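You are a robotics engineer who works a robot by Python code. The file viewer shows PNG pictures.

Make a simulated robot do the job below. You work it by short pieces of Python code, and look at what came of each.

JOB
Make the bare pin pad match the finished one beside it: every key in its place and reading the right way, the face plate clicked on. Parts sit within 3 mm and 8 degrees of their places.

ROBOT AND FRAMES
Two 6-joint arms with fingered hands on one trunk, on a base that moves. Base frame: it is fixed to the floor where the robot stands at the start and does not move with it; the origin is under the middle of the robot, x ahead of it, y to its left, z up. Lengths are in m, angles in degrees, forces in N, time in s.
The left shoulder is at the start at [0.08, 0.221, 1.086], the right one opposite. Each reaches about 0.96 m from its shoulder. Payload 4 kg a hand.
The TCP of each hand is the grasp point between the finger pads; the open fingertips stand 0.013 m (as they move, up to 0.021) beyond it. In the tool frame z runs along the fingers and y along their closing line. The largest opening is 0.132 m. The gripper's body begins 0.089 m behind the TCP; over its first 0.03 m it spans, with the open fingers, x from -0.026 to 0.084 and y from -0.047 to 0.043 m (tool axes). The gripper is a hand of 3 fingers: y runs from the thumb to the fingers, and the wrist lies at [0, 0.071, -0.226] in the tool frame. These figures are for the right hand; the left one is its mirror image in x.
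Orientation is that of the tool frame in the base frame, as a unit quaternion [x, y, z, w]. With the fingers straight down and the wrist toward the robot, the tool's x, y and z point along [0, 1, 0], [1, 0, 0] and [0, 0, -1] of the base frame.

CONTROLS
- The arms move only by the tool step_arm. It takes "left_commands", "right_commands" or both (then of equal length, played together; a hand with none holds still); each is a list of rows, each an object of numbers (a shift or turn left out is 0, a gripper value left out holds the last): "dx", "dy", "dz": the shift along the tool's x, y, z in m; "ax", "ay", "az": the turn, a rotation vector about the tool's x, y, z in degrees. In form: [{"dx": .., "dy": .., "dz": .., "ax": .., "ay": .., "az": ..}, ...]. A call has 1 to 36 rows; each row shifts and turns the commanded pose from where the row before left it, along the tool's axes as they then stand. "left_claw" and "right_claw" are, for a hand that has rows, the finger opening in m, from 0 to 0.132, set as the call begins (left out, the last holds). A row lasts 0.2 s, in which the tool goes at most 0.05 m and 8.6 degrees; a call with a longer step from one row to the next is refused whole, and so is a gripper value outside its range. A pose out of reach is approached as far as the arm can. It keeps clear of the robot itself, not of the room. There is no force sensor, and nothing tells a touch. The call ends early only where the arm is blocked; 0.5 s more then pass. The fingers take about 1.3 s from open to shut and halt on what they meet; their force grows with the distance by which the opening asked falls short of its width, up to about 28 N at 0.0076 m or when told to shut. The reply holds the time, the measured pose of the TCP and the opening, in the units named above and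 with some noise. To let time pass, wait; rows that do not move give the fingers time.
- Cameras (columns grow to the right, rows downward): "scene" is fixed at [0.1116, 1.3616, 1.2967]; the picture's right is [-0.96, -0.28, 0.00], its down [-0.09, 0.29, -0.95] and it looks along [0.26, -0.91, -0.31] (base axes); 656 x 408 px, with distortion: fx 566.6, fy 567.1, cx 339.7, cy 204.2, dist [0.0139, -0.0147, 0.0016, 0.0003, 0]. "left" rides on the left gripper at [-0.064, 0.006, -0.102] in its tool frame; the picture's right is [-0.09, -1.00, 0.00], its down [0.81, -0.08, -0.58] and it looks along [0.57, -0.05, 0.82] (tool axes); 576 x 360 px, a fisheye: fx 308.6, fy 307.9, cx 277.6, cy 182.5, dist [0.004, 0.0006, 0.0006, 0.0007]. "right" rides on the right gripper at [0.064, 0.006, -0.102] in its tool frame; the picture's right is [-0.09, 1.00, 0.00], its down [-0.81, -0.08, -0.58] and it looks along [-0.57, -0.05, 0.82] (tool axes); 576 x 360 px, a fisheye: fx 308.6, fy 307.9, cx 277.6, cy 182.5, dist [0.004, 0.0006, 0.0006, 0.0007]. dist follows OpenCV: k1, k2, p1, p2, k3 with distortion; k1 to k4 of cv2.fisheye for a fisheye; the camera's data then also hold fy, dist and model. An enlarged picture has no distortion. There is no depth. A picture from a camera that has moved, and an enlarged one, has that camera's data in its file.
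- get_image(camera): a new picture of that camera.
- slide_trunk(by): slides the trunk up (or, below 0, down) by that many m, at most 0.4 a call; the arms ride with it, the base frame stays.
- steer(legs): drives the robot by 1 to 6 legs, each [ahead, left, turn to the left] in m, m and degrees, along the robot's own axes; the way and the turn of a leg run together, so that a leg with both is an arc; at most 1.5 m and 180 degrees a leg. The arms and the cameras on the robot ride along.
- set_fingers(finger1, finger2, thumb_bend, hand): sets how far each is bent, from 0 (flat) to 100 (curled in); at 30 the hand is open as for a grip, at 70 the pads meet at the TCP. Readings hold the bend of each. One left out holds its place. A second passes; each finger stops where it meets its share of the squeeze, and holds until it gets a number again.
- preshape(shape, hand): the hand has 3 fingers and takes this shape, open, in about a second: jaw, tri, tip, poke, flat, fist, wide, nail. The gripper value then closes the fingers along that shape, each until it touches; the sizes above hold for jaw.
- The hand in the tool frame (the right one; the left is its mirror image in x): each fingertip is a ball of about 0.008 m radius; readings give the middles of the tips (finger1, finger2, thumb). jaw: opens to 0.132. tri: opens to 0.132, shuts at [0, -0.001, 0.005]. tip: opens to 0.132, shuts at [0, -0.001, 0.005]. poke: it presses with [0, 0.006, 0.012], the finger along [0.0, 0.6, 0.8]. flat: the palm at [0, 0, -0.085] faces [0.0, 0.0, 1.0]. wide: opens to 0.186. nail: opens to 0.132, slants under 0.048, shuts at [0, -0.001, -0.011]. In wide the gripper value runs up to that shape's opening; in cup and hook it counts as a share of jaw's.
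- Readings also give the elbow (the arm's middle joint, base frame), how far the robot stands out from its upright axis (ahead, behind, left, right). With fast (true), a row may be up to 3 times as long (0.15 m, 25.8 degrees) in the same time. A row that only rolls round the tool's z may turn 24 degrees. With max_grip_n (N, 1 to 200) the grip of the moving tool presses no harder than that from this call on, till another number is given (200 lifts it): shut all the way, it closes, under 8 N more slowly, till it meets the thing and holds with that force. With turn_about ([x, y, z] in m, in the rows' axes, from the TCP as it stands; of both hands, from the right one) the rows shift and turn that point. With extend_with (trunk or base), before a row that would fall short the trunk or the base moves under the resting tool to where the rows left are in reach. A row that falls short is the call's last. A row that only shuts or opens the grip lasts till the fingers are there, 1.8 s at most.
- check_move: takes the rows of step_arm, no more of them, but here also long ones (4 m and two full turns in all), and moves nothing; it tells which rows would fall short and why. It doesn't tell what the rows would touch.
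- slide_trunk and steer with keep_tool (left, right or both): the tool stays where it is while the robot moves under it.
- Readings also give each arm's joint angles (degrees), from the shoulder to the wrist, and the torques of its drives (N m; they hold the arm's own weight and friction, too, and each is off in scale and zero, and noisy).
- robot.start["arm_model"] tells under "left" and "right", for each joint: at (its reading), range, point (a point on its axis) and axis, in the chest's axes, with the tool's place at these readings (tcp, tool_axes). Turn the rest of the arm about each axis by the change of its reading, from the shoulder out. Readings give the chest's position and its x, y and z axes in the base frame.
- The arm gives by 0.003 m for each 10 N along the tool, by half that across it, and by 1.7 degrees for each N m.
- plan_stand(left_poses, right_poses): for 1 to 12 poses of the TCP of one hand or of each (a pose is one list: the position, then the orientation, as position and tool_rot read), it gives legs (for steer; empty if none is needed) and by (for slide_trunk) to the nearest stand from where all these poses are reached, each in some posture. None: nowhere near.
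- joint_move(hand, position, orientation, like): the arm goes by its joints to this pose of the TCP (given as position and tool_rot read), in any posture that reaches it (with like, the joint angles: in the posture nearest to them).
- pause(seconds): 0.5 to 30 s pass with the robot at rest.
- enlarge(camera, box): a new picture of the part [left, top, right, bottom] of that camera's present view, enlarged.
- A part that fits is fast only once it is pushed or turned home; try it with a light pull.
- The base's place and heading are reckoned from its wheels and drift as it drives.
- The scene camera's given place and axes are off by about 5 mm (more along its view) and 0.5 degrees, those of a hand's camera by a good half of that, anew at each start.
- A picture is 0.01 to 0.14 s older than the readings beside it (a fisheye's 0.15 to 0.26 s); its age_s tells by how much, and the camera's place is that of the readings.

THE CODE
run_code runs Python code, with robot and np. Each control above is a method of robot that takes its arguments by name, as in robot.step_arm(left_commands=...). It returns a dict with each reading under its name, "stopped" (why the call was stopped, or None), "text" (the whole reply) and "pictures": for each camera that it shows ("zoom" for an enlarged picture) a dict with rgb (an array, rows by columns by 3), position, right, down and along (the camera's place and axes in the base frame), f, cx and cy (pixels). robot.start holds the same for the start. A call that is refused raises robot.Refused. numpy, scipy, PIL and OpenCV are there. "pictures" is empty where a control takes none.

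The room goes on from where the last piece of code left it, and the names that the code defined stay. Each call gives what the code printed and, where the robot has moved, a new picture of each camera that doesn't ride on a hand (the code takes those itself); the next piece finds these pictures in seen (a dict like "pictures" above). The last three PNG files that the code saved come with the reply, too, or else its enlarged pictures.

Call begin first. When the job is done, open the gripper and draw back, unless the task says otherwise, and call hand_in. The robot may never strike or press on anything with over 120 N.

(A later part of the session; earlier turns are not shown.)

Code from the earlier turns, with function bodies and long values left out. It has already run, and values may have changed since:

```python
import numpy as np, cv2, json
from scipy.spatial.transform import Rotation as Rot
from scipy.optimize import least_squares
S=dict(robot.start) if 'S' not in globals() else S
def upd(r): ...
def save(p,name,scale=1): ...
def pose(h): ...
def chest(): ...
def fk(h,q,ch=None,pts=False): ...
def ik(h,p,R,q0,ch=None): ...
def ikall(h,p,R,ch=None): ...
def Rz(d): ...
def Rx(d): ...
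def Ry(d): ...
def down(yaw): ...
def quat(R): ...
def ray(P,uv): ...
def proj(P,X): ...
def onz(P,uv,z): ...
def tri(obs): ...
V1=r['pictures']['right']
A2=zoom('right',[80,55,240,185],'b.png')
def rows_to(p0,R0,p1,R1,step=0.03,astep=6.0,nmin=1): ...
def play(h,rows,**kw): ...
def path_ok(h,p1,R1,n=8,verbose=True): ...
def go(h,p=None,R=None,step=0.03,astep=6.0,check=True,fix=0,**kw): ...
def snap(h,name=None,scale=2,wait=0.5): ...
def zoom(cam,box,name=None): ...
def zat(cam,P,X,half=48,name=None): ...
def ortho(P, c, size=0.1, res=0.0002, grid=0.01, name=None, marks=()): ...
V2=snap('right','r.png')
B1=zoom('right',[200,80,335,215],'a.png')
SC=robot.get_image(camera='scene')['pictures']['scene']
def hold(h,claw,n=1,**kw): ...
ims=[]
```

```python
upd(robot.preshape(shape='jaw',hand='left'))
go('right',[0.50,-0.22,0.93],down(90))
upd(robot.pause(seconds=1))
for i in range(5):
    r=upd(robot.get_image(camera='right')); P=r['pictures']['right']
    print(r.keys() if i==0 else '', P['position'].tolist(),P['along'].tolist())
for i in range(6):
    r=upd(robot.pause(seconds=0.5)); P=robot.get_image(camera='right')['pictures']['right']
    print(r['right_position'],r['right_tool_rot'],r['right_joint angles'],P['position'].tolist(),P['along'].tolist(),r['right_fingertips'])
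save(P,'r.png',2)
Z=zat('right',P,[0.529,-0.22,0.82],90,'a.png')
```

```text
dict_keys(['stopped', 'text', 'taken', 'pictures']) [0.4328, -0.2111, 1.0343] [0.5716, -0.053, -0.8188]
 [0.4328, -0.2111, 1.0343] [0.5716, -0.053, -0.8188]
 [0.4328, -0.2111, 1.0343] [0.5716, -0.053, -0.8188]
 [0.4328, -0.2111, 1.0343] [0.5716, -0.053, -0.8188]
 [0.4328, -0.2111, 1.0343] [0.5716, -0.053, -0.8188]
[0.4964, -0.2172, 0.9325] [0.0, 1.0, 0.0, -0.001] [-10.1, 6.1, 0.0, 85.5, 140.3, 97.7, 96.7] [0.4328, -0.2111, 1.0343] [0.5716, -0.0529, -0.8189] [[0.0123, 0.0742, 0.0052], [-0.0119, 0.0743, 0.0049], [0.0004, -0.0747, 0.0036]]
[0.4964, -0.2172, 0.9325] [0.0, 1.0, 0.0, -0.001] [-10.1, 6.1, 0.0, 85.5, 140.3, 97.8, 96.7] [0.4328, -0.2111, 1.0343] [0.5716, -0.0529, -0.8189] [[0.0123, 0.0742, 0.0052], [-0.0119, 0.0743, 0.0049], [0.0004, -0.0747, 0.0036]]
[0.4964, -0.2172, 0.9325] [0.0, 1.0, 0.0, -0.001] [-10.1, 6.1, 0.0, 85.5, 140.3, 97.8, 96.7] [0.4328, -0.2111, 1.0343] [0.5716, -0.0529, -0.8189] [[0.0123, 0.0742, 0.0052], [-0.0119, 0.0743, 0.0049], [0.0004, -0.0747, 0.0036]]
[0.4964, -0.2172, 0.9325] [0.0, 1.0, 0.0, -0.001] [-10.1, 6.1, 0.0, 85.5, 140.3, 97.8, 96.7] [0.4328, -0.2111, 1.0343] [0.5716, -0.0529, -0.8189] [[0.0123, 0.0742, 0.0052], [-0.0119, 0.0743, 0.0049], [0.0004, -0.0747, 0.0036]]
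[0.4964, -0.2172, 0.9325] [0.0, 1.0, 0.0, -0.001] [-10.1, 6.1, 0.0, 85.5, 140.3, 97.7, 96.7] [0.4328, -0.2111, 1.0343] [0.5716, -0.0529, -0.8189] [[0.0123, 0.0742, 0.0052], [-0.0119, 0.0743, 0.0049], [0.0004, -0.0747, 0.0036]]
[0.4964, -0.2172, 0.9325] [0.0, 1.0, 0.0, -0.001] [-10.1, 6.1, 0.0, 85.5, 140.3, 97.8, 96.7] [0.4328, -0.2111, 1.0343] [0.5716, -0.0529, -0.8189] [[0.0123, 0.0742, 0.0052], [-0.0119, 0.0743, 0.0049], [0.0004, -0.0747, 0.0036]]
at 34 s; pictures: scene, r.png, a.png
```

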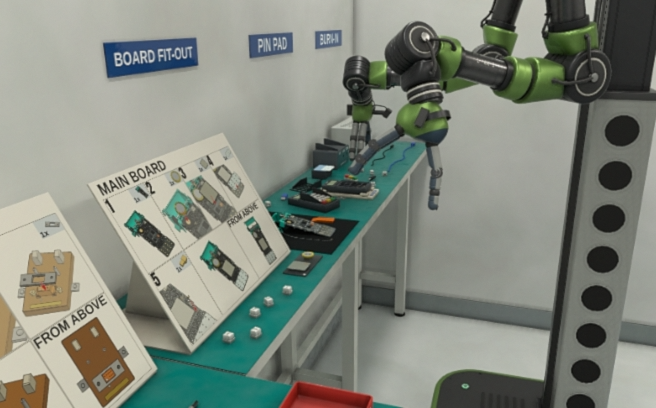

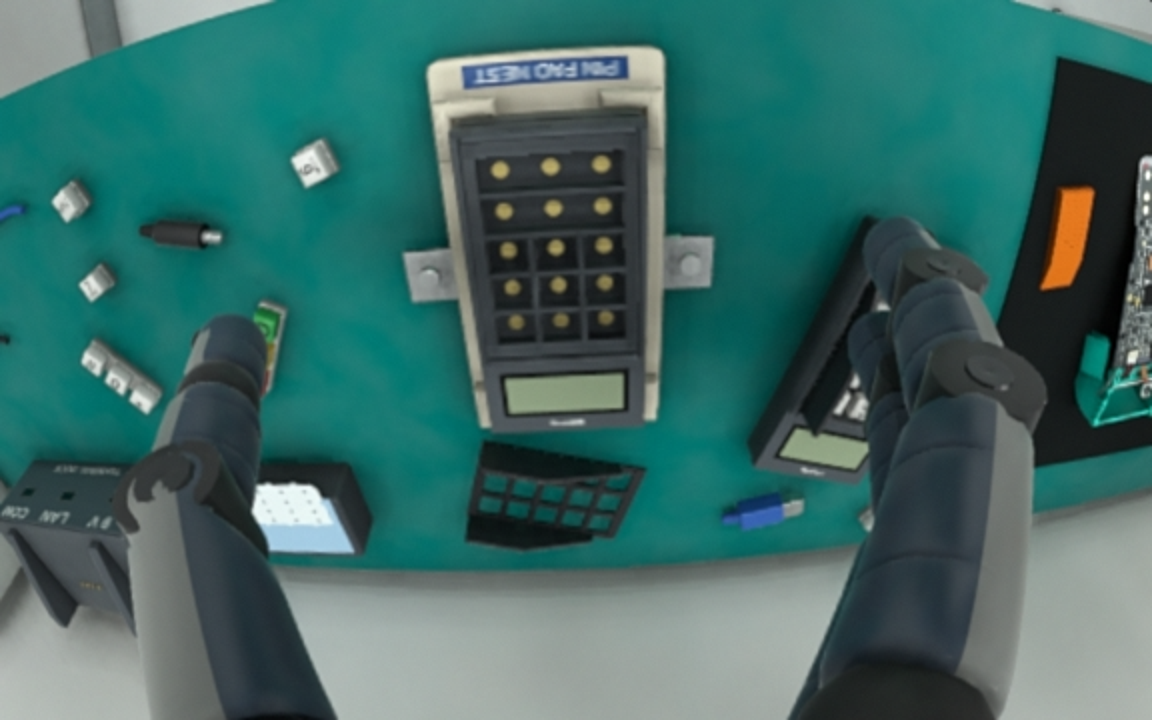

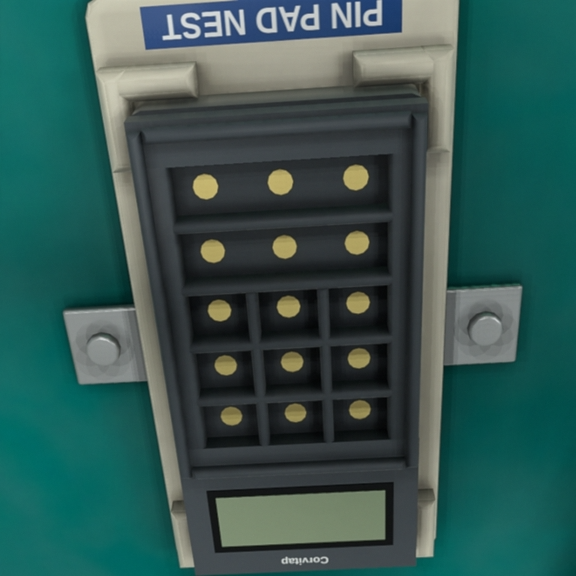

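```python
lib3=r'''
from scipy import ndimage as ndi
def gold(P,minarea=40):
    a=np.asarray(P['rgb']).astype(float); 
    s=(a[...,0]+a[...,1])/2-a[...,2]
    m=(s>28)&(a[...,0]>a[...,1]-5)&(a[...,0]>70)&(s>0.25*a[...,0])
    lab,n=ndi.label(ndi.binary_opening(m,iterations=1)); out=[]
    for i in range(1,n+1):
        mm=(lab==i)
        if mm.sum()<minarea: continue
        cs,_=cv2.findContours(mm.astype(np.uint8),cv2.RETR_EXTERNAL,cv2.CHAIN_APPROX_NONE)
        if len(cs[0])<8: continue
        e=cv2.fitEllipse(cs[0]); yy,xx=np.nonzero(mm)
        if xx.min()==0 or yy.min()==0 or xx.max()==mm.shape[1]-1 or yy.max()==mm.shape[0]-1: continue
        out.append((xx.mean(),yy.mean(),mm.sum(),e[1][0],e[1][1]))
    return np.array(out)
def camR(P): return np.array([P['right'],P['down'],P['along']]).T
'''
open('lib3.py','w').write(lib3); exec(lib3)
g=gold(Z); print(g); print(onz(Z,g[:,:2],0.819))
def dotsnow(h,half=90):
    P=snap(h,wait=0.5); Z=zat(h,P,[0.529,-0.22,0.82],half); return Z,gold(Z)
def meanpos(h):
    Z,g=dotsnow(h); X=onz(Z,g[:,:2],0.819); return X.mean(0),len(g)
print(meanpos('right'),pose('right')[0])
for d in [(0.001,0,0),(0.001,0,0),(0.001,0,0),(0.005,0,0),(-0.001,0,0),(-0.001,0,0),(-0.006,0,0),(0,0.001,0),(0,0.001,0),(0,0.005,0),(0,-0.007,0)]:
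    play('right',[dict(dx=d[0],dy=d[1],dz=d[2])]); p1=pose('right')[0]
    m=meanpos('right'); print(d,p1,pose('right')[0],m,S['right_tool_rot'])
```

```text
[[355.4635 177.025  520.      24.5675  25.1738]
 [279.9516 181.6209 517.      24.5115  25.0496]
 [204.9709 186.1301 515.      23.9727  25.5016]
 [356.6106 242.3938 452.      22.5816  23.6907]
 [284.1253 246.5385 455.      22.6726  23.7337]
 [212.3937 250.7629 447.      22.2098  23.7574]
 [357.5835 302.4838 401.      20.6528  22.8675]
 [288.0732 306.3763 396.      20.5769  22.6078]
 [219.1117 310.1853 394.      20.4545  22.6366]
 [358.5777 358.0469 341.      18.5168  21.511 ]
 [291.6879 361.5116 346.      18.9418  21.3874]
 [225.3038 365.0442 339.      18.5779  21.3027]
 [359.3844 409.2964 307.      17.5285  20.4168]
 [295.0455 412.5357 308.      17.5849  20.3526]
 [230.9802 415.7195 303.      17.1938  20.4845]]
[[ 0.4971 -0.2004  0.819 ]
 [ 0.4965 -0.2186  0.819 ]
 [ 0.4959 -0.2368  0.819 ]
 [ 0.5133 -0.2009  0.819 ]
 [ 0.5127 -0.2191  0.819 ]
 [ 0.5122 -0.2372  0.819 ]
 [ 0.5295 -0.2014  0.819 ]
 [ 0.5289 -0.2196  0.819 ]
 [ 0.5284 -0.2377  0.819 ]
 [ 0.5458 -0.2019  0.819 ]
 [ 0.5451 -0.2201  0.819 ]
 [ 0.5446 -0.2382  0.819 ]
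 [ 0.5619 -0.2024  0.819 ]
 [ 0.5613 -0.2205  0.819 ]
 [ 0.5607 -0.2388  0.819 ]]
(array([ 0.5289, -0.2196,  0.819 ]), 15) [ 0.4964 -0.2172  0.9325]
(0.001, 0, 0) [ 0.4964 -0.2172  0.9324] [ 0.4964 -0.2173  0.9319] (array([ 0.528 , -0.2206,  0.819 ]), 15) [0.0, 1.0, 0.0, -0.001]
(0.001, 0, 0) [ 0.4941 -0.2175  0.9337] [ 0.4939 -0.2177  0.9336] (array([ 0.5277, -0.2199,  0.819 ]), 15) [0.0, 1.0, 0.0, -0.001]
(0.001, 0, 0) [ 0.4939 -0.2177  0.9336] [ 0.4939 -0.2177  0.9336] (array([ 0.5277, -0.2199,  0.819 ]), 15) [0.0, 1.0, 0.0, -0.001]
(0.005, 0, 0) [ 0.4904 -0.2171  0.9316] [ 0.4904 -0.217   0.9315] (array([ 0.5272, -0.2208,  0.819 ]), 15) [0.0, 1.0, 0.0, -0.001]
(-0.001, 0, 0) [ 0.4913 -0.2164  0.9318] [ 0.4914 -0.2164  0.9317] (array([ 0.5289, -0.2193,  0.819 ]), 15) [0.0, 1.0, 0.0, -0.001]
(-0.001, 0, 0) [ 0.4922 -0.2176  0.9316] [ 0.4918 -0.2178  0.9321] (array([ 0.5282, -0.2193,  0.819 ]), 15) [0.0, 1.0, 0.0, -0.001]
(-0.006, 0, 0) [ 0.4967 -0.2171  0.9306] [ 0.4969 -0.2174  0.931 ] (array([ 0.5283, -0.2199,  0.819 ]), 15) [0.0, 1.0, 0.0, -0.001]
(0, 0.001, 0) [ 0.4981 -0.2154  0.9316] [ 0.4976 -0.2159  0.9321] (array([ 0.5278, -0.2204,  0.819 ]), 15) [0.0, 1.0, 0.0, -0.001]
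(0, 0.001, 0) [ 0.4972 -0.2164  0.9301] [ 0.497  -0.2162  0.9299] (array([ 0.5291, -0.221 ,  0.819 ]), 15) [0.0, 1.0, 0.0, -0.001]
(0, 0.005, 0) [ 0.4967 -0.2119  0.9308] [ 0.4967 -0.2119  0.9308] (array([ 0.5284, -0.2208,  0.819 ]), 15) [0.0, 1.0, 0.0, -0.002]
(0, -0.007, 0) [ 0.4981 -0.2191  0.9311] [ 0.4981 -0.2192  0.9312] (array([ 0.5287, -0.2197,  0.819 ]), 15) [0.0, 1.0, 0.0, -0.002]
at 46 s; pictures: scene, 104_zoom.png, 108_zoom.png, 112_zoom.png
```

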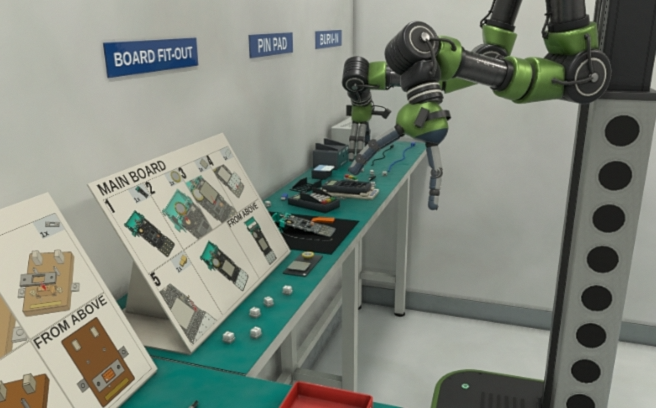

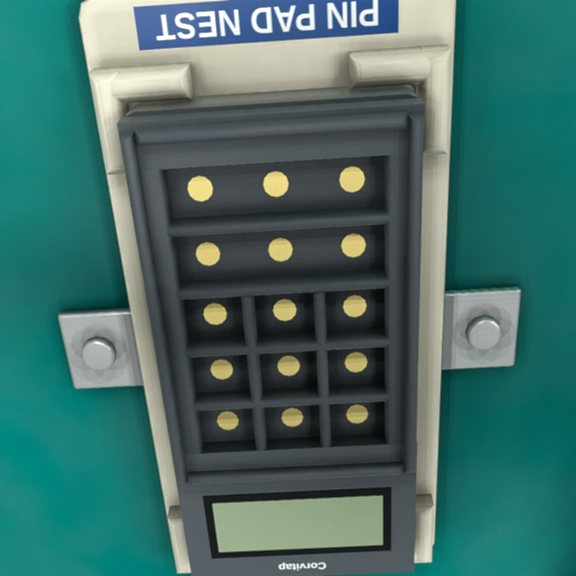

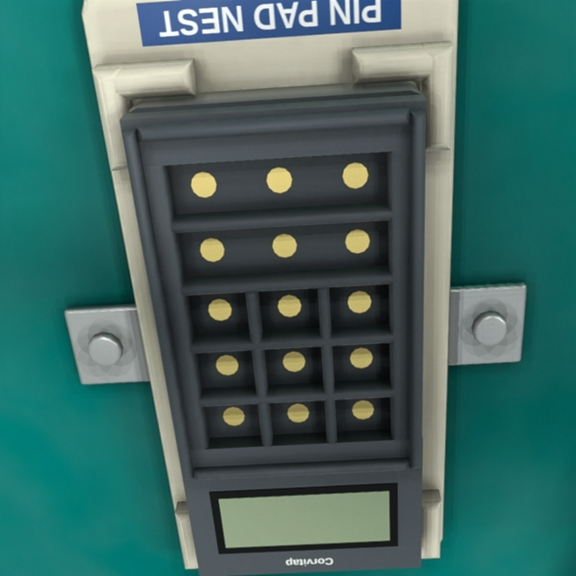

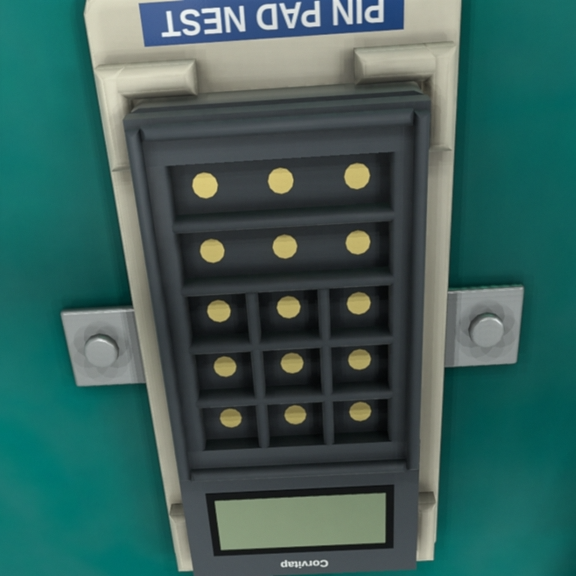

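```python
lib4=r'''
CMD={} if 'CMD' not in globals() else CMD
def sync(h,a=1.0):
    p,R=pose(h)
    if a>=1 or h not in CMD: CMD[h]=(p,R); return
    pc,Rc=CMD[h]
    if np.linalg.norm(p-pc)>0.008: print('note: cmd/meas differ',p-pc)
    CMD[h]=(pc+a*(p-pc),Rc@Rot.from_rotvec(a*Rot.from_matrix(Rc.T@R).as_rotvec()).as_matrix())
def go(h,p=None,R=None,step=0.03,astep=6.0,check=True,a=0.15,**kw):
    if h not in CMD: sync(h)
    p0,R0=CMD[h]; p=p0 if p is None else np.array(p,float); R=R0 if R is None else R
    if check and not path_ok(h,p,R): raise RuntimeError('unreachable')
    r=play(h,rows_to(p0,R0,p,R,step,astep),**kw)
    if r['stopped']: sync(h); raise RuntimeError('stopped '+str(r['stopped']))
    CMD[h]=(p.copy(),R.copy())
    if a>0: sync(h,a)
    return r
def rel(h,d,**kw):
    kw.setdefault('a',0); kw.setdefault('check',False)
    return go(h,CMD[h][0]+np.array(d,float),None,**kw)
def jmove(h,p,R,like):
    r=upd(robot.joint_move(hand=h,position=[float(x) for x in p],orientation=quat(R),like=[float(x) for x in like]))
    if r['stopped']: print('STOPPED',r['stopped']); sync(h); raise RuntimeError('stopped')
    CMD[h]=(np.array(p,float),R.copy()); sync(h,0.3); return r
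def hold(h,claw,n=1,**kw):
    return upd(robot.step_arm(**{h+'_commands':[dict(dx=0)]*n,h+'_claw':float(claw)},**kw))
CAM0={'right':np.array([0.064,0.006,-0.102]),'left':np.array([-0.064,0.006,-0.102])}
def tag(P,h):
    P['hand']=h; P['tp'],P['tR']=pose(h); P['q']=list(S[h+'_joint angles']); return P
'''
open('lib4.py','w').write(lib4); exec(lib4)
sync('right'); sync('left')
T=np.array([0.5285,-0.22,0.819])
CAL={'right':[],'left':[]}
def calview(h,yaw,off,tilt=(0,0)):
    R=down(yaw)@Ry(tilt[0])@Rx(tilt[1]); p=T-R@np.array(off)
    low=min((p+R@np.array([sx*0.02,sy*0.083,0.013]))[2] for sx in (-1,1) for sy in (-1,1))
    if low<0.87: print('too low',low); return
    if not path_ok(h,p,R): return
    go(h,p,R); P=snap(h,wait=0.7); Z=tag(zat(h,P,T,int(min(170,18/np.linalg.norm(T-P['position'])))),h); g=gold(Z)
    CAL[h].append((Z,g)); print(yaw,off,tilt,len(g),np.round(S[h+'_joint angles']),pose(h)[0]-p)
for v in [(90,(0,0,0.08),(0,0)),(90,(0.01,0.02,0.14),(0,0)),(90,(-0.04,0,0.09),(20,0)),(110,(0,-0.01,0.08),(0,0)),(110,(0.0,0,0.12),(-12,10)),(130,(0,0,0.08),(0,0)),(130,(-0.06,0,0.10),(25,-10)),(150,(0,0,0.075),(0,0)),(160,(0,0,0.13),(0,0)),(150,(-0.03,0.01,0.11),(15,12)),(120,(0,0,0.1),(0,-15)),(90,(0,0,0.075),(0,0))]:
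    calview('right',*v)
save(np.vstack([np.hstack([cv2.resize(CAL['right'][min(i*4+j,len(CAL['right'])-1)][0]['rgb'],(288,288)) for j in range(4)]) for i in range(3)]),'a.png')
```

```text
90 (0, 0, 0.08) (0, 0) 15 [ -9.  12.   0.  72. 141.  92. 101.] [-0.0004  0.001   0.0006]
90 (0.01, 0.02, 0.14) (0, 0) 15 [ -6.  12.   0.  82. 140.  97.  92.] [ 0.0005  0.0001 -0.0006]
90 (-0.04, 0, 0.09) (20, 0) 12 [ -8.  25.   0.  54. 142. 102.  90.] [ 0.0014 -0.0005 -0.0004]
110 (0, -0.01, 0.08) (0, 0) 15 [-10.   8.   0.  78. 140.  81.  86.] [0.001  0.0018 0.0011]
110 (0.0, 0, 0.12) (-12, 10) 15 [-16.  -4.   0.  94. 130.  79.  97.] [ 0.0021 -0.0004  0.0018]
130 (0, 0, 0.08) (0, 0) 15 [ -8.   4.   0.  82. 144.  67.  67.] [-0.0007  0.0008  0.0002]
130 (-0.06, 0, 0.1) (25, -10) 12 [ -7.  21.   0.  63. 142.  88.  54.] [-0.0009 -0.0004 -0.0011]
150 (0, 0, 0.075) (0, 0) 15 [ -6.   2.   0.  84. 153.  55.  45.] [-0.0013  0.0012 -0.0002]
160 (0, 0, 0.13) (0, 0) 15 [ -4.  -0.   0.  96. 162.  59.  28.] [-0.0006  0.0019  0.0007]
150 (-0.03, 0.01, 0.11) (15, 12) 15 [-17.  -0.   0.  88. 130.  64.  53.] [-0.0001  0.0007 -0.0011]
120 (0, 0, 0.1) (0, -15) 14 [  2.  12.   0.  77. 158.  76.  61.] [-0.0001  0.0016  0.001 ]
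90 (0, 0, 0.075) (0, 0) 15 [ -9.  12.   0.  71. 140.  90. 101.] [ 0.0007 -0.0007  0.0004]
at 72 s; pictures: scene, a.png
```

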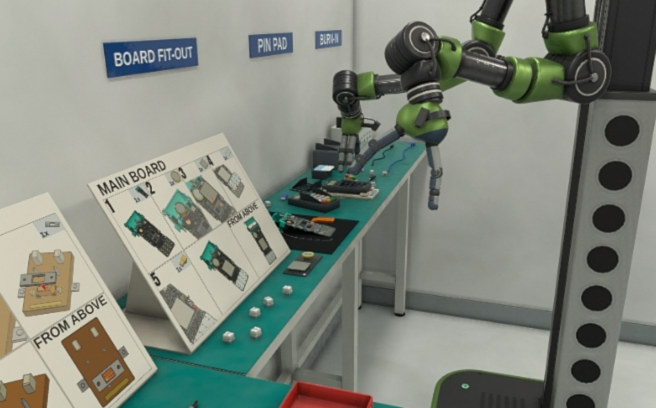

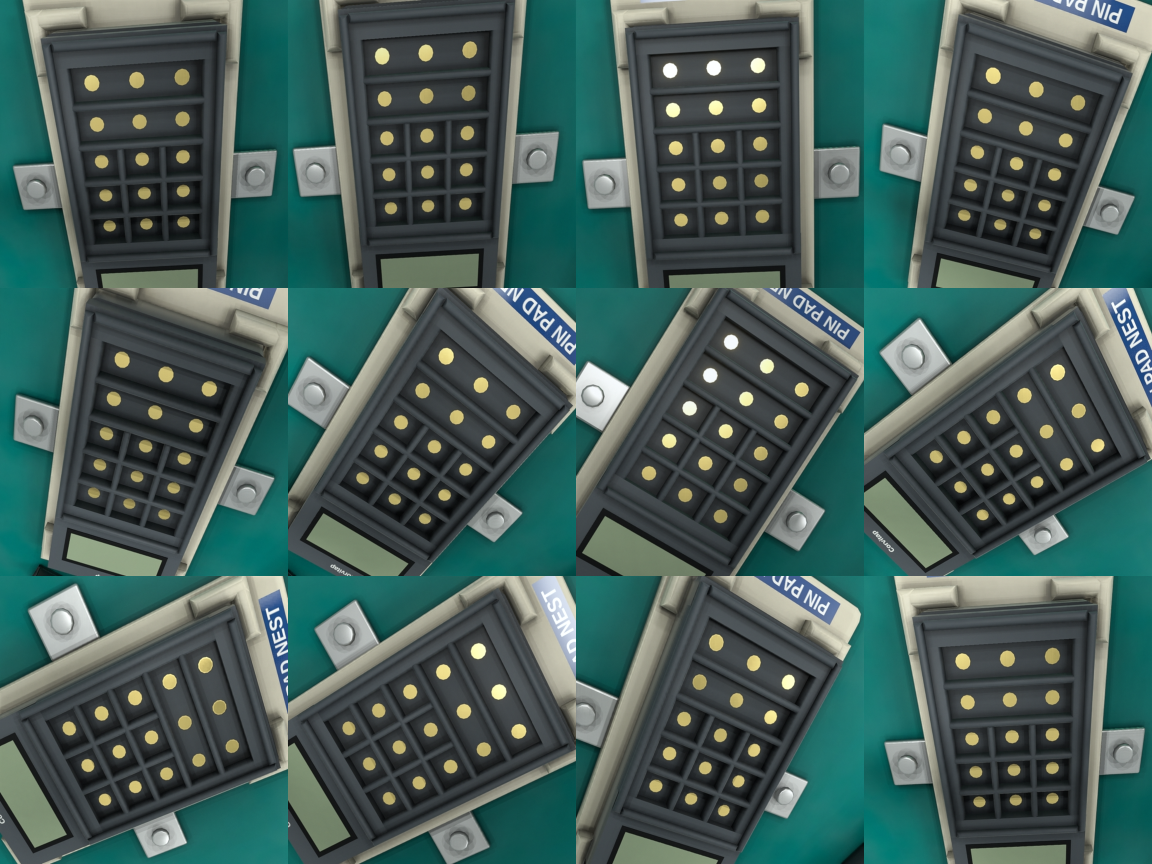

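```python
go('right',[0.43,-0.27,0.99],down(100))
p=np.array([0.43,-0.27,0.98]); R=down(-110)
sol=ikall('right',p,R); print([np.round(s) for s in sol])
qA=[s for s in sol if s[5]<0][0]; q0=np.array(S['right_joint angles'])
for s in np.linspace(0,1,7): print(fk('right',q0+(qA-q0)*s)[0])
jmove('right',p,R,qA); print(S['right_joint angles'])
for v in [(-110,(0,0,0.08),(0,0)),(-150,(0,0,0.09),(0,0)),(-130,(-0.03,0,0.11),(15,0)),(-90,(0,0,0.08),(0,0)),(-90,(0.01,0.01,0.12),(-10,-8)),(-60,(0,0,0.07),(0,0)),(-30,(0,0,0.07),(0,0)),(0,(0,0,0.07),(0,0)),(40,(0,0,0.07),(0,0)),(90,(0,0,0.075),(0,0))]:
    calview('right',*v)
```

```text
[array([  20.,   -5.,    0.,  106., -140.,   98.,  -83.]), array([ 20.,  -5.,   0., 106.,  40., -98.,  97.])]
[ 0.4261 -0.2685  0.9898]
[ 0.5381 -0.3405  1.0498]
[ 0.6137 -0.3476  1.1305]
[ 0.6467 -0.2985  1.1651]
[ 0.6307 -0.243   1.1253]
[ 0.557  -0.2301  1.041 ]
[ 0.43 -0.27  0.98]
[19.7, -5.5, 0.0, 106.5, 40.6, -98.0, 97.4]
-110 (0, 0, 0.08) (0, 0) 15 [  9.   8.   0.  78.  40. -79.  96.] [-0.0029 -0.0004 -0.001 ]
-150 (0, 0, 0.09) (0, 0) 15 [  5.   1.   0.  88.  26. -57. 137.] [-0.0008  0.0008  0.0007]
-130 (-0.03, 0, 0.11) (15, 0) 13 [  2.  -4.   0.  96.  27. -58. 114.] [-0.0007  0.0007  0.0009]
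-90 (0, 0, 0.08) (0, 0) 14 [  9.  12.   0.  72.  40. -92.  80.] [-0.0004  0.0014  0.0021]
-90 (0.01, 0.01, 0.12) (-10, -8) 15 [  1.  19.   0.  69.  32. -98.  93.] [ 0.002  -0.0005 -0.0017]
-60 (0, 0, 0.07) (0, 0) 15 [   7.   19.    0.   61.   32. -105.   54.] [ 0.0006 -0.0003  0.0006]
-30 (0, 0, 0.07) (0, 0) 15 [   4.   23.    0.   54.   18. -114.   28.] [ 0.0003  0.     -0.0001]
path fails at 0.5 [   2.   25.    0.   51.    9. -115.   14.]
path fails at 0.25 [   2.   26.    0.   50.    8. -115.   12.]
path fails at 0.14 [   2.   26.    0.   50.    8. -115.   12.]
at 96 s; pictures: scene, 184_zoom.png, 188_zoom.png, 192_zoom.png
```

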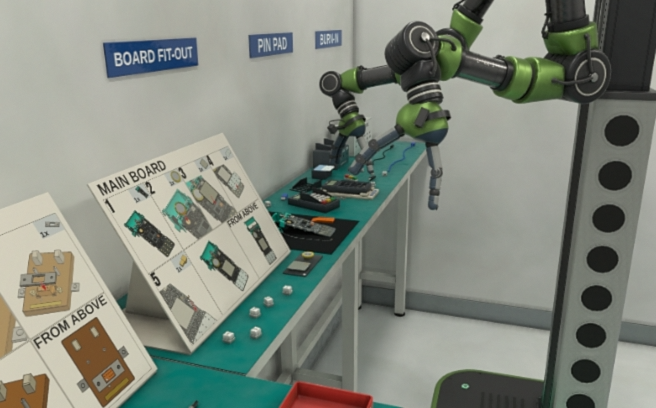

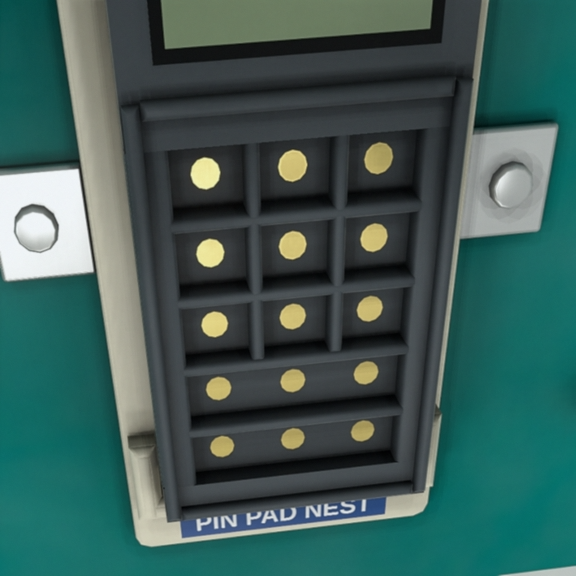

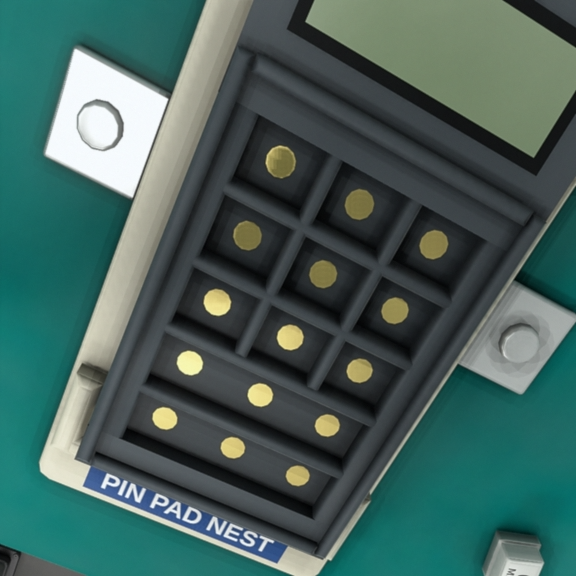

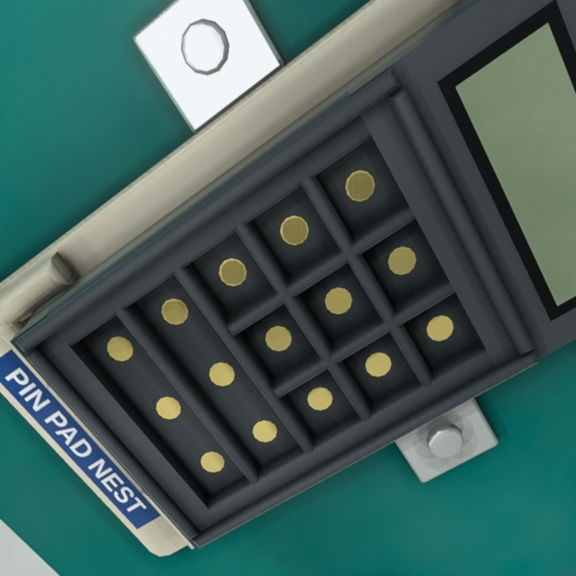

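```python
lib5=r'''
MOUNT={'right':np.zeros(6),'left':np.zeros(6)} if 'MOUNT' not in globals() else MOUNT
def corr(P,m=None,e=None):
    # picture with corrected camera pose; m = mount offset in camera axes (t, rotvec)
    if m is None: m=MOUNT[P['hand']]
    Q=dict(P); C=camR(P); U,_,Vt=np.linalg.svd(C); C=U@Vt
    pos=np.array(P['position'])+C@m[:3]; C=C@Rot.from_rotvec(m[3:]).as_matrix()
    if e is not None:
        Re=Rot.from_rotvec(e[3:]).as_matrix(); pos=P['tp']+Re@(pos-P['tp'])+e[:3]; C=Re@C
        Q['tp']=P['tp']+e[:3]; Q['tR']=Re@P['tR']
    Q['position']=pos; Q['right'],Q['down'],Q['along']=C.T
    return Q
def grid(pad):
    c,yaw,px,py=pad[:3],pad[3],pad[4],pad[5]
    L=np.array([[(2-i)*px,(1-j)*py,0] for i in range(5) for j in range(3)])
    return c+L@Rz(yaw).T
def match(Z,g,pad):
    G=grid(pad); X=onz(Z,g[:,:2],pad[2]); D=np.linalg.norm(X[:,None]-G[None],axis=2); j=D.argmin(1)
    ok=D.min(1)<0.007
    # full round dots only
    d=X-np.array(Z['position']); r=np.linalg.norm(d,axis=1); cz=(d@np.array(Z['along']))/r
    area=g[:,2]*(r**2)*cz**3/Z['f']**2/(np.abs(d[:,2])/r); dia=2*np.sqrt(area/np.pi)
    ok&=np.abs(dia-np.median(dia[ok]))<0.00022
    return j[ok],g[ok,:2],np.median(dia[ok])
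def bundle(h,views,pad0,fixpad=False):
    M=[match(corr(Z),g,pad0) for Z,g in views]; n=len(views)
    def f(x):
        m=x[:6]; pad=x[6:12]; G=grid(pad); r=[]
        for k,((Z,g),(j,uv,_)) in enumerate(zip(views,M)):
            e=x[12+6*k:18+6*k]
            r+= [((proj(corr(Z,m,e),G[j])-uv)/0.4).ravel(), e[:3]/0.0005, e[3:]/0.0015]
        r+=[m[:3]/0.004,m[3:]/0.007]
        if fixpad: r+=[(pad[4:]-pad0[4:])/1e-6]
        return np.concatenate(r)
    s=least_squares(f,np.r_[np.zeros(6),pad0,np.zeros(6*n)],x_scale='jac',loss='soft_l1',f_scale=2)
    sd=np.sqrt(np.diag(np.linalg.inv(s.jac.T@s.jac)))
    print('rms',np.sqrt(np.mean(s.fun**2)),'dia',np.median([m[2] for m in M]),[len(m[0]) for m in M])
    print('mount',s.x[:3]*1e3,np.degrees(s.x[3:6]),'sd',sd[:3]*1e3,np.degrees(sd[3:6]))
    print('pad',s.x[6:12].tolist(),'sd',sd[6:12])
    E=s.x[12:].reshape(-1,6); print('view err sd',E[:,:3].std(0)*1e3,np.degrees(E[:,3:].std(0)))
    return s.x[:6],s.x[6:12],E
'''
open('lib5.py','w').write(lib5); exec(lib5)
m,PAD,E=bundle('right',CAL['right'],np.array([0.5285,-0.22,0.819,-2,0.0162,0.0182]))
MOUNT['right']=m
print(np.c_[E[:,:3]*1e3,np.degrees(E[:,3:])].round(2))
CV=[corr(Z,m,e) for (Z,g),e in zip(CAL['right'],E)]
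```

```text
rms 0.4495758744683635 dia 0.006183983147826818 [15, 14, 10, 15, 15, 15, 8, 15, 15, 13, 14, 15, 11, 13, 12, 10, 14, 11, 15]
mount [ 0.2748  0.6275 -0.4494] [ 0.2262 -0.1682 -0.1772] sd [0.3821 0.5224 0.9858] [0.0724 0.1403 0.2003]
pad [0.5260442227325475, -0.22027628865657728, 0.8232986114243143, -1.7192479720045453, 0.01588188064039216, 0.017861258363392113] sd [0.0002 0.0002 0.0009 0.2331 0.0001 0.0001]
view err sd [0.6305 0.6998 0.5278] [0.024  0.0215 0.0333]
[[ 0.5   0.56 -0.68  0.01  0.01  0.04]
 [ 0.55 -0.19  0.45 -0.01 -0.04 -0.01]
 [ 0.25  0.36  1.03  0.02 -0.02 -0.02]
 [-0.57 -1.09  0.15 -0.04  0.02  0.05]
 [ 1.81  0.06 -0.24 -0.01 -0.    0.02]
 [-0.38  0.62  1.25  0.03  0.02 -0.02]
 [ 0.41 -0.46 -0.06 -0.02 -0.02 -0.04]
 [ 0.06 -1.07  0.51 -0.03 -0.01  0.03]
 [ 0.26 -0.18  0.56 -0.   -0.02  0.01]
 [-0.32  0.1  -0.22 -0.    0.02  0.04]
 [-0.89  1.52 -0.17  0.04  0.05 -0.05]
 [-0.16 -1.25 -0.16 -0.03  0.01 -0.04]
 [ 0.52 -0.84 -0.22 -0.03 -0.02  0.03]
 [-0.8  -0.63 -0.84 -0.03  0.02  0.02]
 [-0.42  0.56 -0.59  0.03  0.02 -0.01]
 [-0.48  0.43  0.13  0.01  0.03 -0.06]
 [ 0.24  0.45  0.1   0.03  0.01  0.04]
 [-0.6   0.26 -0.27  0.02  0.02 -0.03]
 [ 0.58  0.33 -0.21  0.02 -0.01 -0.01]]
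at 96 s; pictures: none, as the robot has not moved
```

```python
lib6=r'''
def plane(P,o,u,v,w,hh,res):
    # picture of the plane through o; picture right = u, picture up = v
    nx=int(round(w/res)); ny=int(round(hh/res))
    a=(np.arange(nx)-(nx-1)/2)*res; b=-(np.arange(ny)-(ny-1)/2)*res
    X=np.array(o)[None,None]+a[None,:,None]*np.array(u)[None,None]+b[:,None,None]*np.array(v)[None,None]
    uv=proj(P,X.reshape(-1,3)).astype(np.float32)
    return cv2.remap(np.asarray(P['rgb']).astype(np.uint8),uv[:,0].reshape(ny,nx),uv[:,1].reshape(ny,nx),cv2.INTER_CUBIC)
def top(P,c,yaw,w,hh,res,gam=1.0,tick=0.005):
    R=Rz(yaw); im=plane(P,c,-R[:,1],R[:,0],w,hh,res)
    if gam!=1: im=(255*(im/255.)**gam).astype(np.uint8)
    im=np.ascontiguousarray(im); ny,nx=im.shape[:2]
    if tick:
        for k in range(-40,41):
            x=int(round((nx-1)/2+k*tick/res)); y=int(round((ny-1)/2+k*tick/res)); L=14 if k==0 else 7
            cv2.line(im,(x,0),(x,L),(255,255,0),1); cv2.line(im,(0,y),(L,y),(255,255,0),1)
    return im
'''
open('lib6.py','w').write(lib6); exec(lib6)
ims=[top(CV[k],PAD[:3],PAD[3],0.08,0.12,0.000125,0.6) for k in (11,15)]
save(np.hstack(ims),'a.png')
print(CV[11]['position']-PAD[:3],CV[15]['position']-PAD[:3])
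```

```text
[-0.0611  0.0062  0.1735] [ 0.0662 -0.005   0.1803]
at 96 s; pictures: a.png
```

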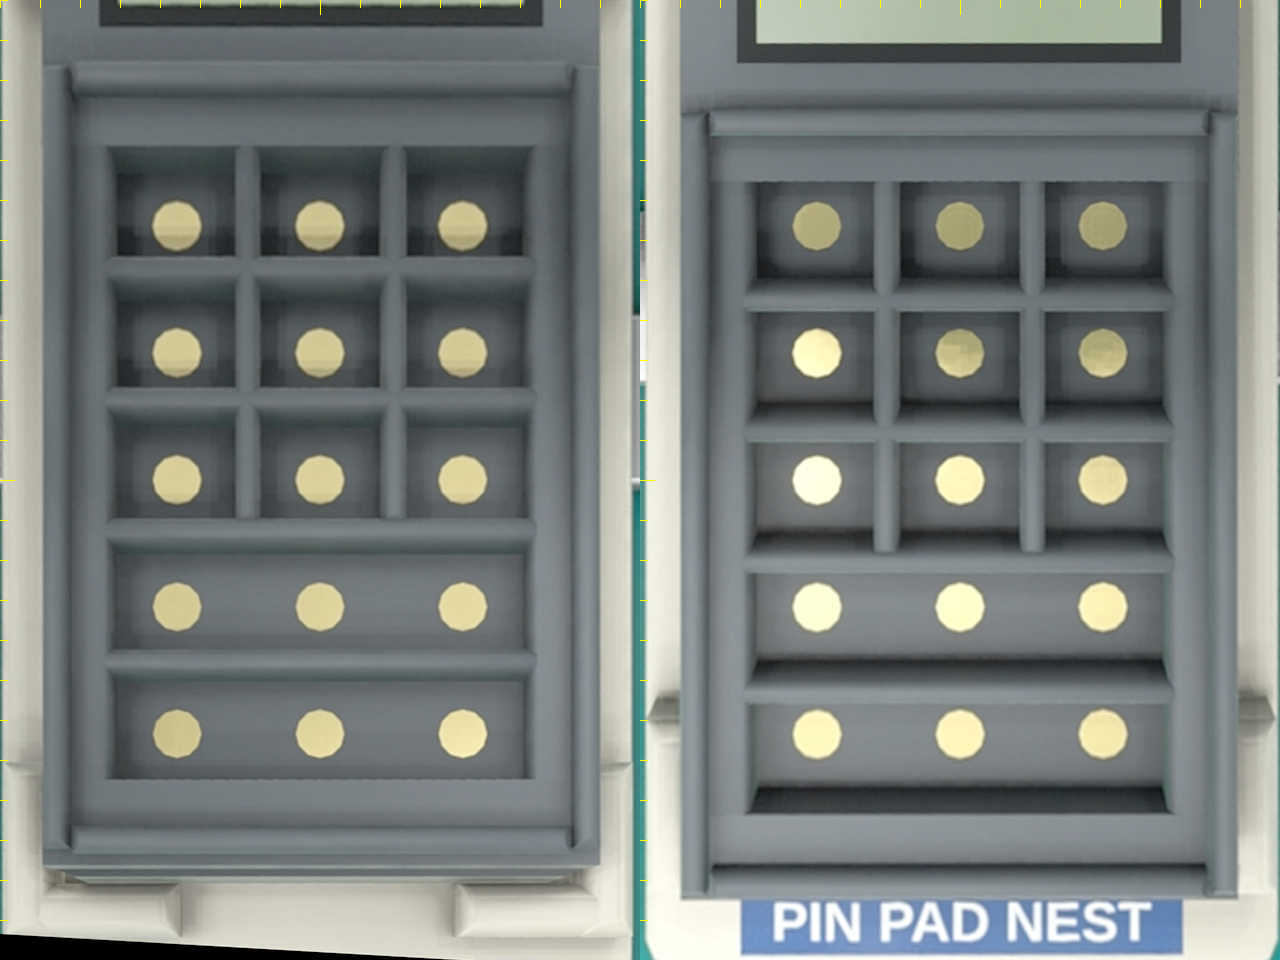

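```python
print(onz(corr(tag(dict(A2),'right')),[(513,200),(137,205),(180,322),(428,420)],0.811))
K6=np.array([0.488,-0.312,0.805])
KV=[]
for yaw,off,t in [(-60,(0,0,0.075),0),(-150,(0.0,0,0.075),0),(-110,(0.015,0,0.07),-18)]:
    R=down(yaw)@Ry(t); go('right',K6-R@np.array(off),R); P=snap('right',wait=0.7)
    Z=corr(tag(zat('right',P,K6,48),'right')); KV.append(Z); save(Z,'k%d.png'%len(KV),1.5)
```

```text
[[ 0.4854 -0.3123  0.811 ]
 [ 0.4748 -0.4472  0.811 ]
 [ 0.5192 -0.4507  0.811 ]
 [ 0.5704 -0.3658  0.811 ]]
at 106 s; pictures: scene, k1.png, k2.png, k3.png
```

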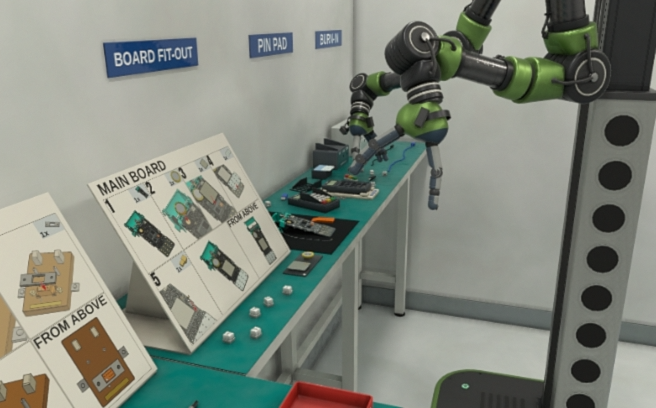

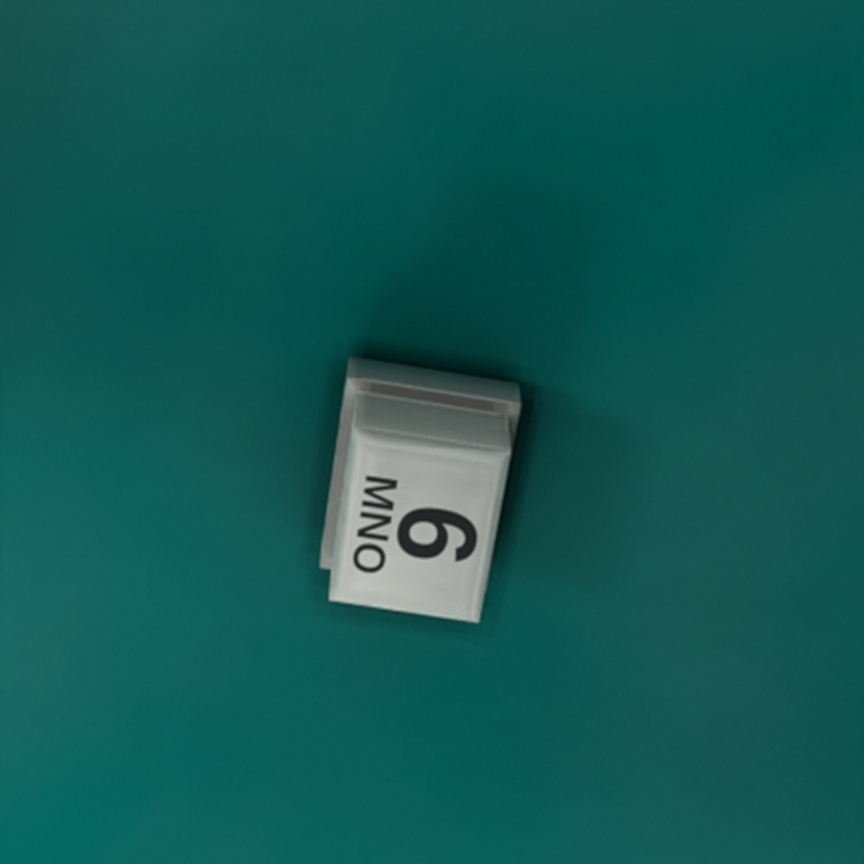

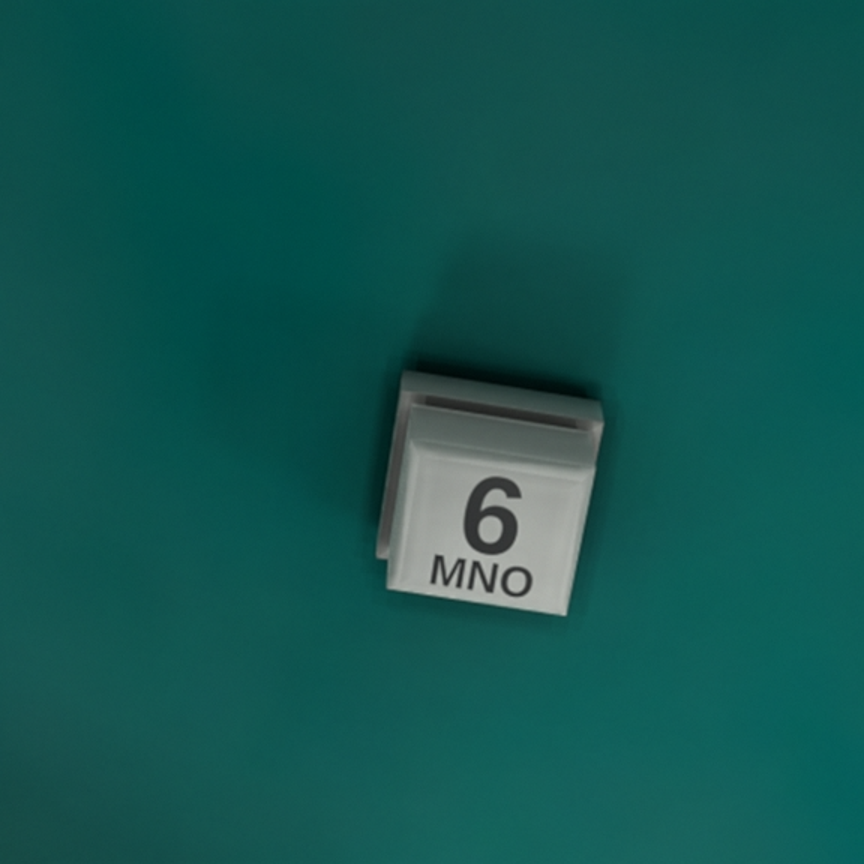

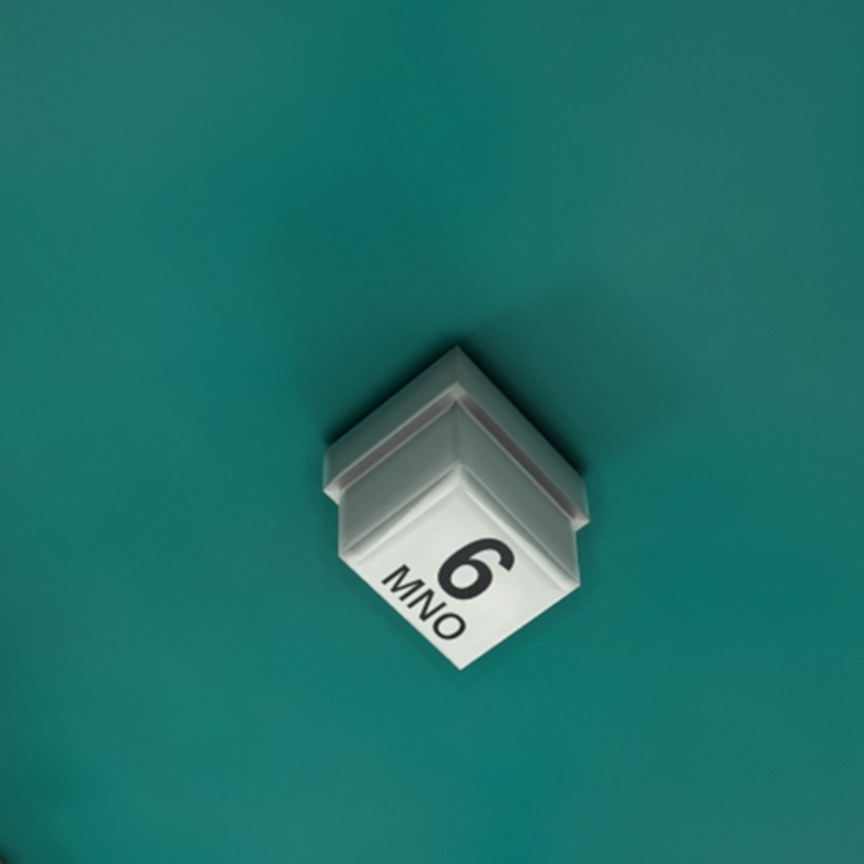

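```python
obs=[[('b0',-1,1,349,357),('b0',1,1,520,383),('b1',-1,1,346,378),('b1',1,1,521,403),('c',-1,1,352,430),('c',1,1,511,450),('c',-1,-1,329,600),('c',1,-1,480,623),('b1',-1,-1,320,567)],
[('b0',1,1,402,371),('b0',1,-1,602,401),('b1',1,1,401,391),('b1',1,-1,604,422),('c',1,1,408,437),('c',1,-1,596,465),('c',-1,1,386,588),('c',-1,-1,567,615),('b1',-1,1,376,557)],
[('b0',1,1,457,346),('b1',1,1,458,386),('c',1,1,462,464),('b0',1,-1,587,484),('b1',1,-1,590,522),('c',1,-1,580,586),('b0',-1,1,325,452),('b1',-1,1,323,490),('c',-1,1,339,556),('c',-1,-1,461,670)]]
def f(x):
    c=x[:3]; R=Rz(x[3]); bx,by,hb,cx,cy,H=x[4:10]; r=[]
    for k,o in enumerate(obs):
        e=x[10+3*k:13+3*k]
        for t,sx,sy,u,v in o:
            L={'b0':[sx*bx,sy*by,0],'b1':[sx*bx,sy*by,hb],'c':[sx*cx,sy*cy,H]}[t]
            r+=list((proj(KV[k],c+R@np.array(L)+e)[0]-(np.array([u,v])+0.5)/1.5+0.5)/1.0)
        r+=list(e/0.0006)
    return np.array(r)
s=least_squares(f,np.r_[0.486,-0.312,0.797,-60,0.006,0.007,0.004,0.0055,0.0065,0.012,np.zeros(9)],x_scale='jac')
print(s.x[:4],s.x[4:10]*1e3,s.x[10:]*1e3,np.sqrt(np.mean(s.fun**2)))
```

```text
[  0.4841  -0.3116   0.7998 -74.1339] [ 6.3221  7.387   4.6245  5.5781  6.5503 12.1578] [ 0.8291 -0.1237 -0.4917 -0.606   0.0592  0.4162 -0.2231  0.0645  0.0755] 0.6362146007877834
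at 106 s; pictures: none, as the robot has not moved
```

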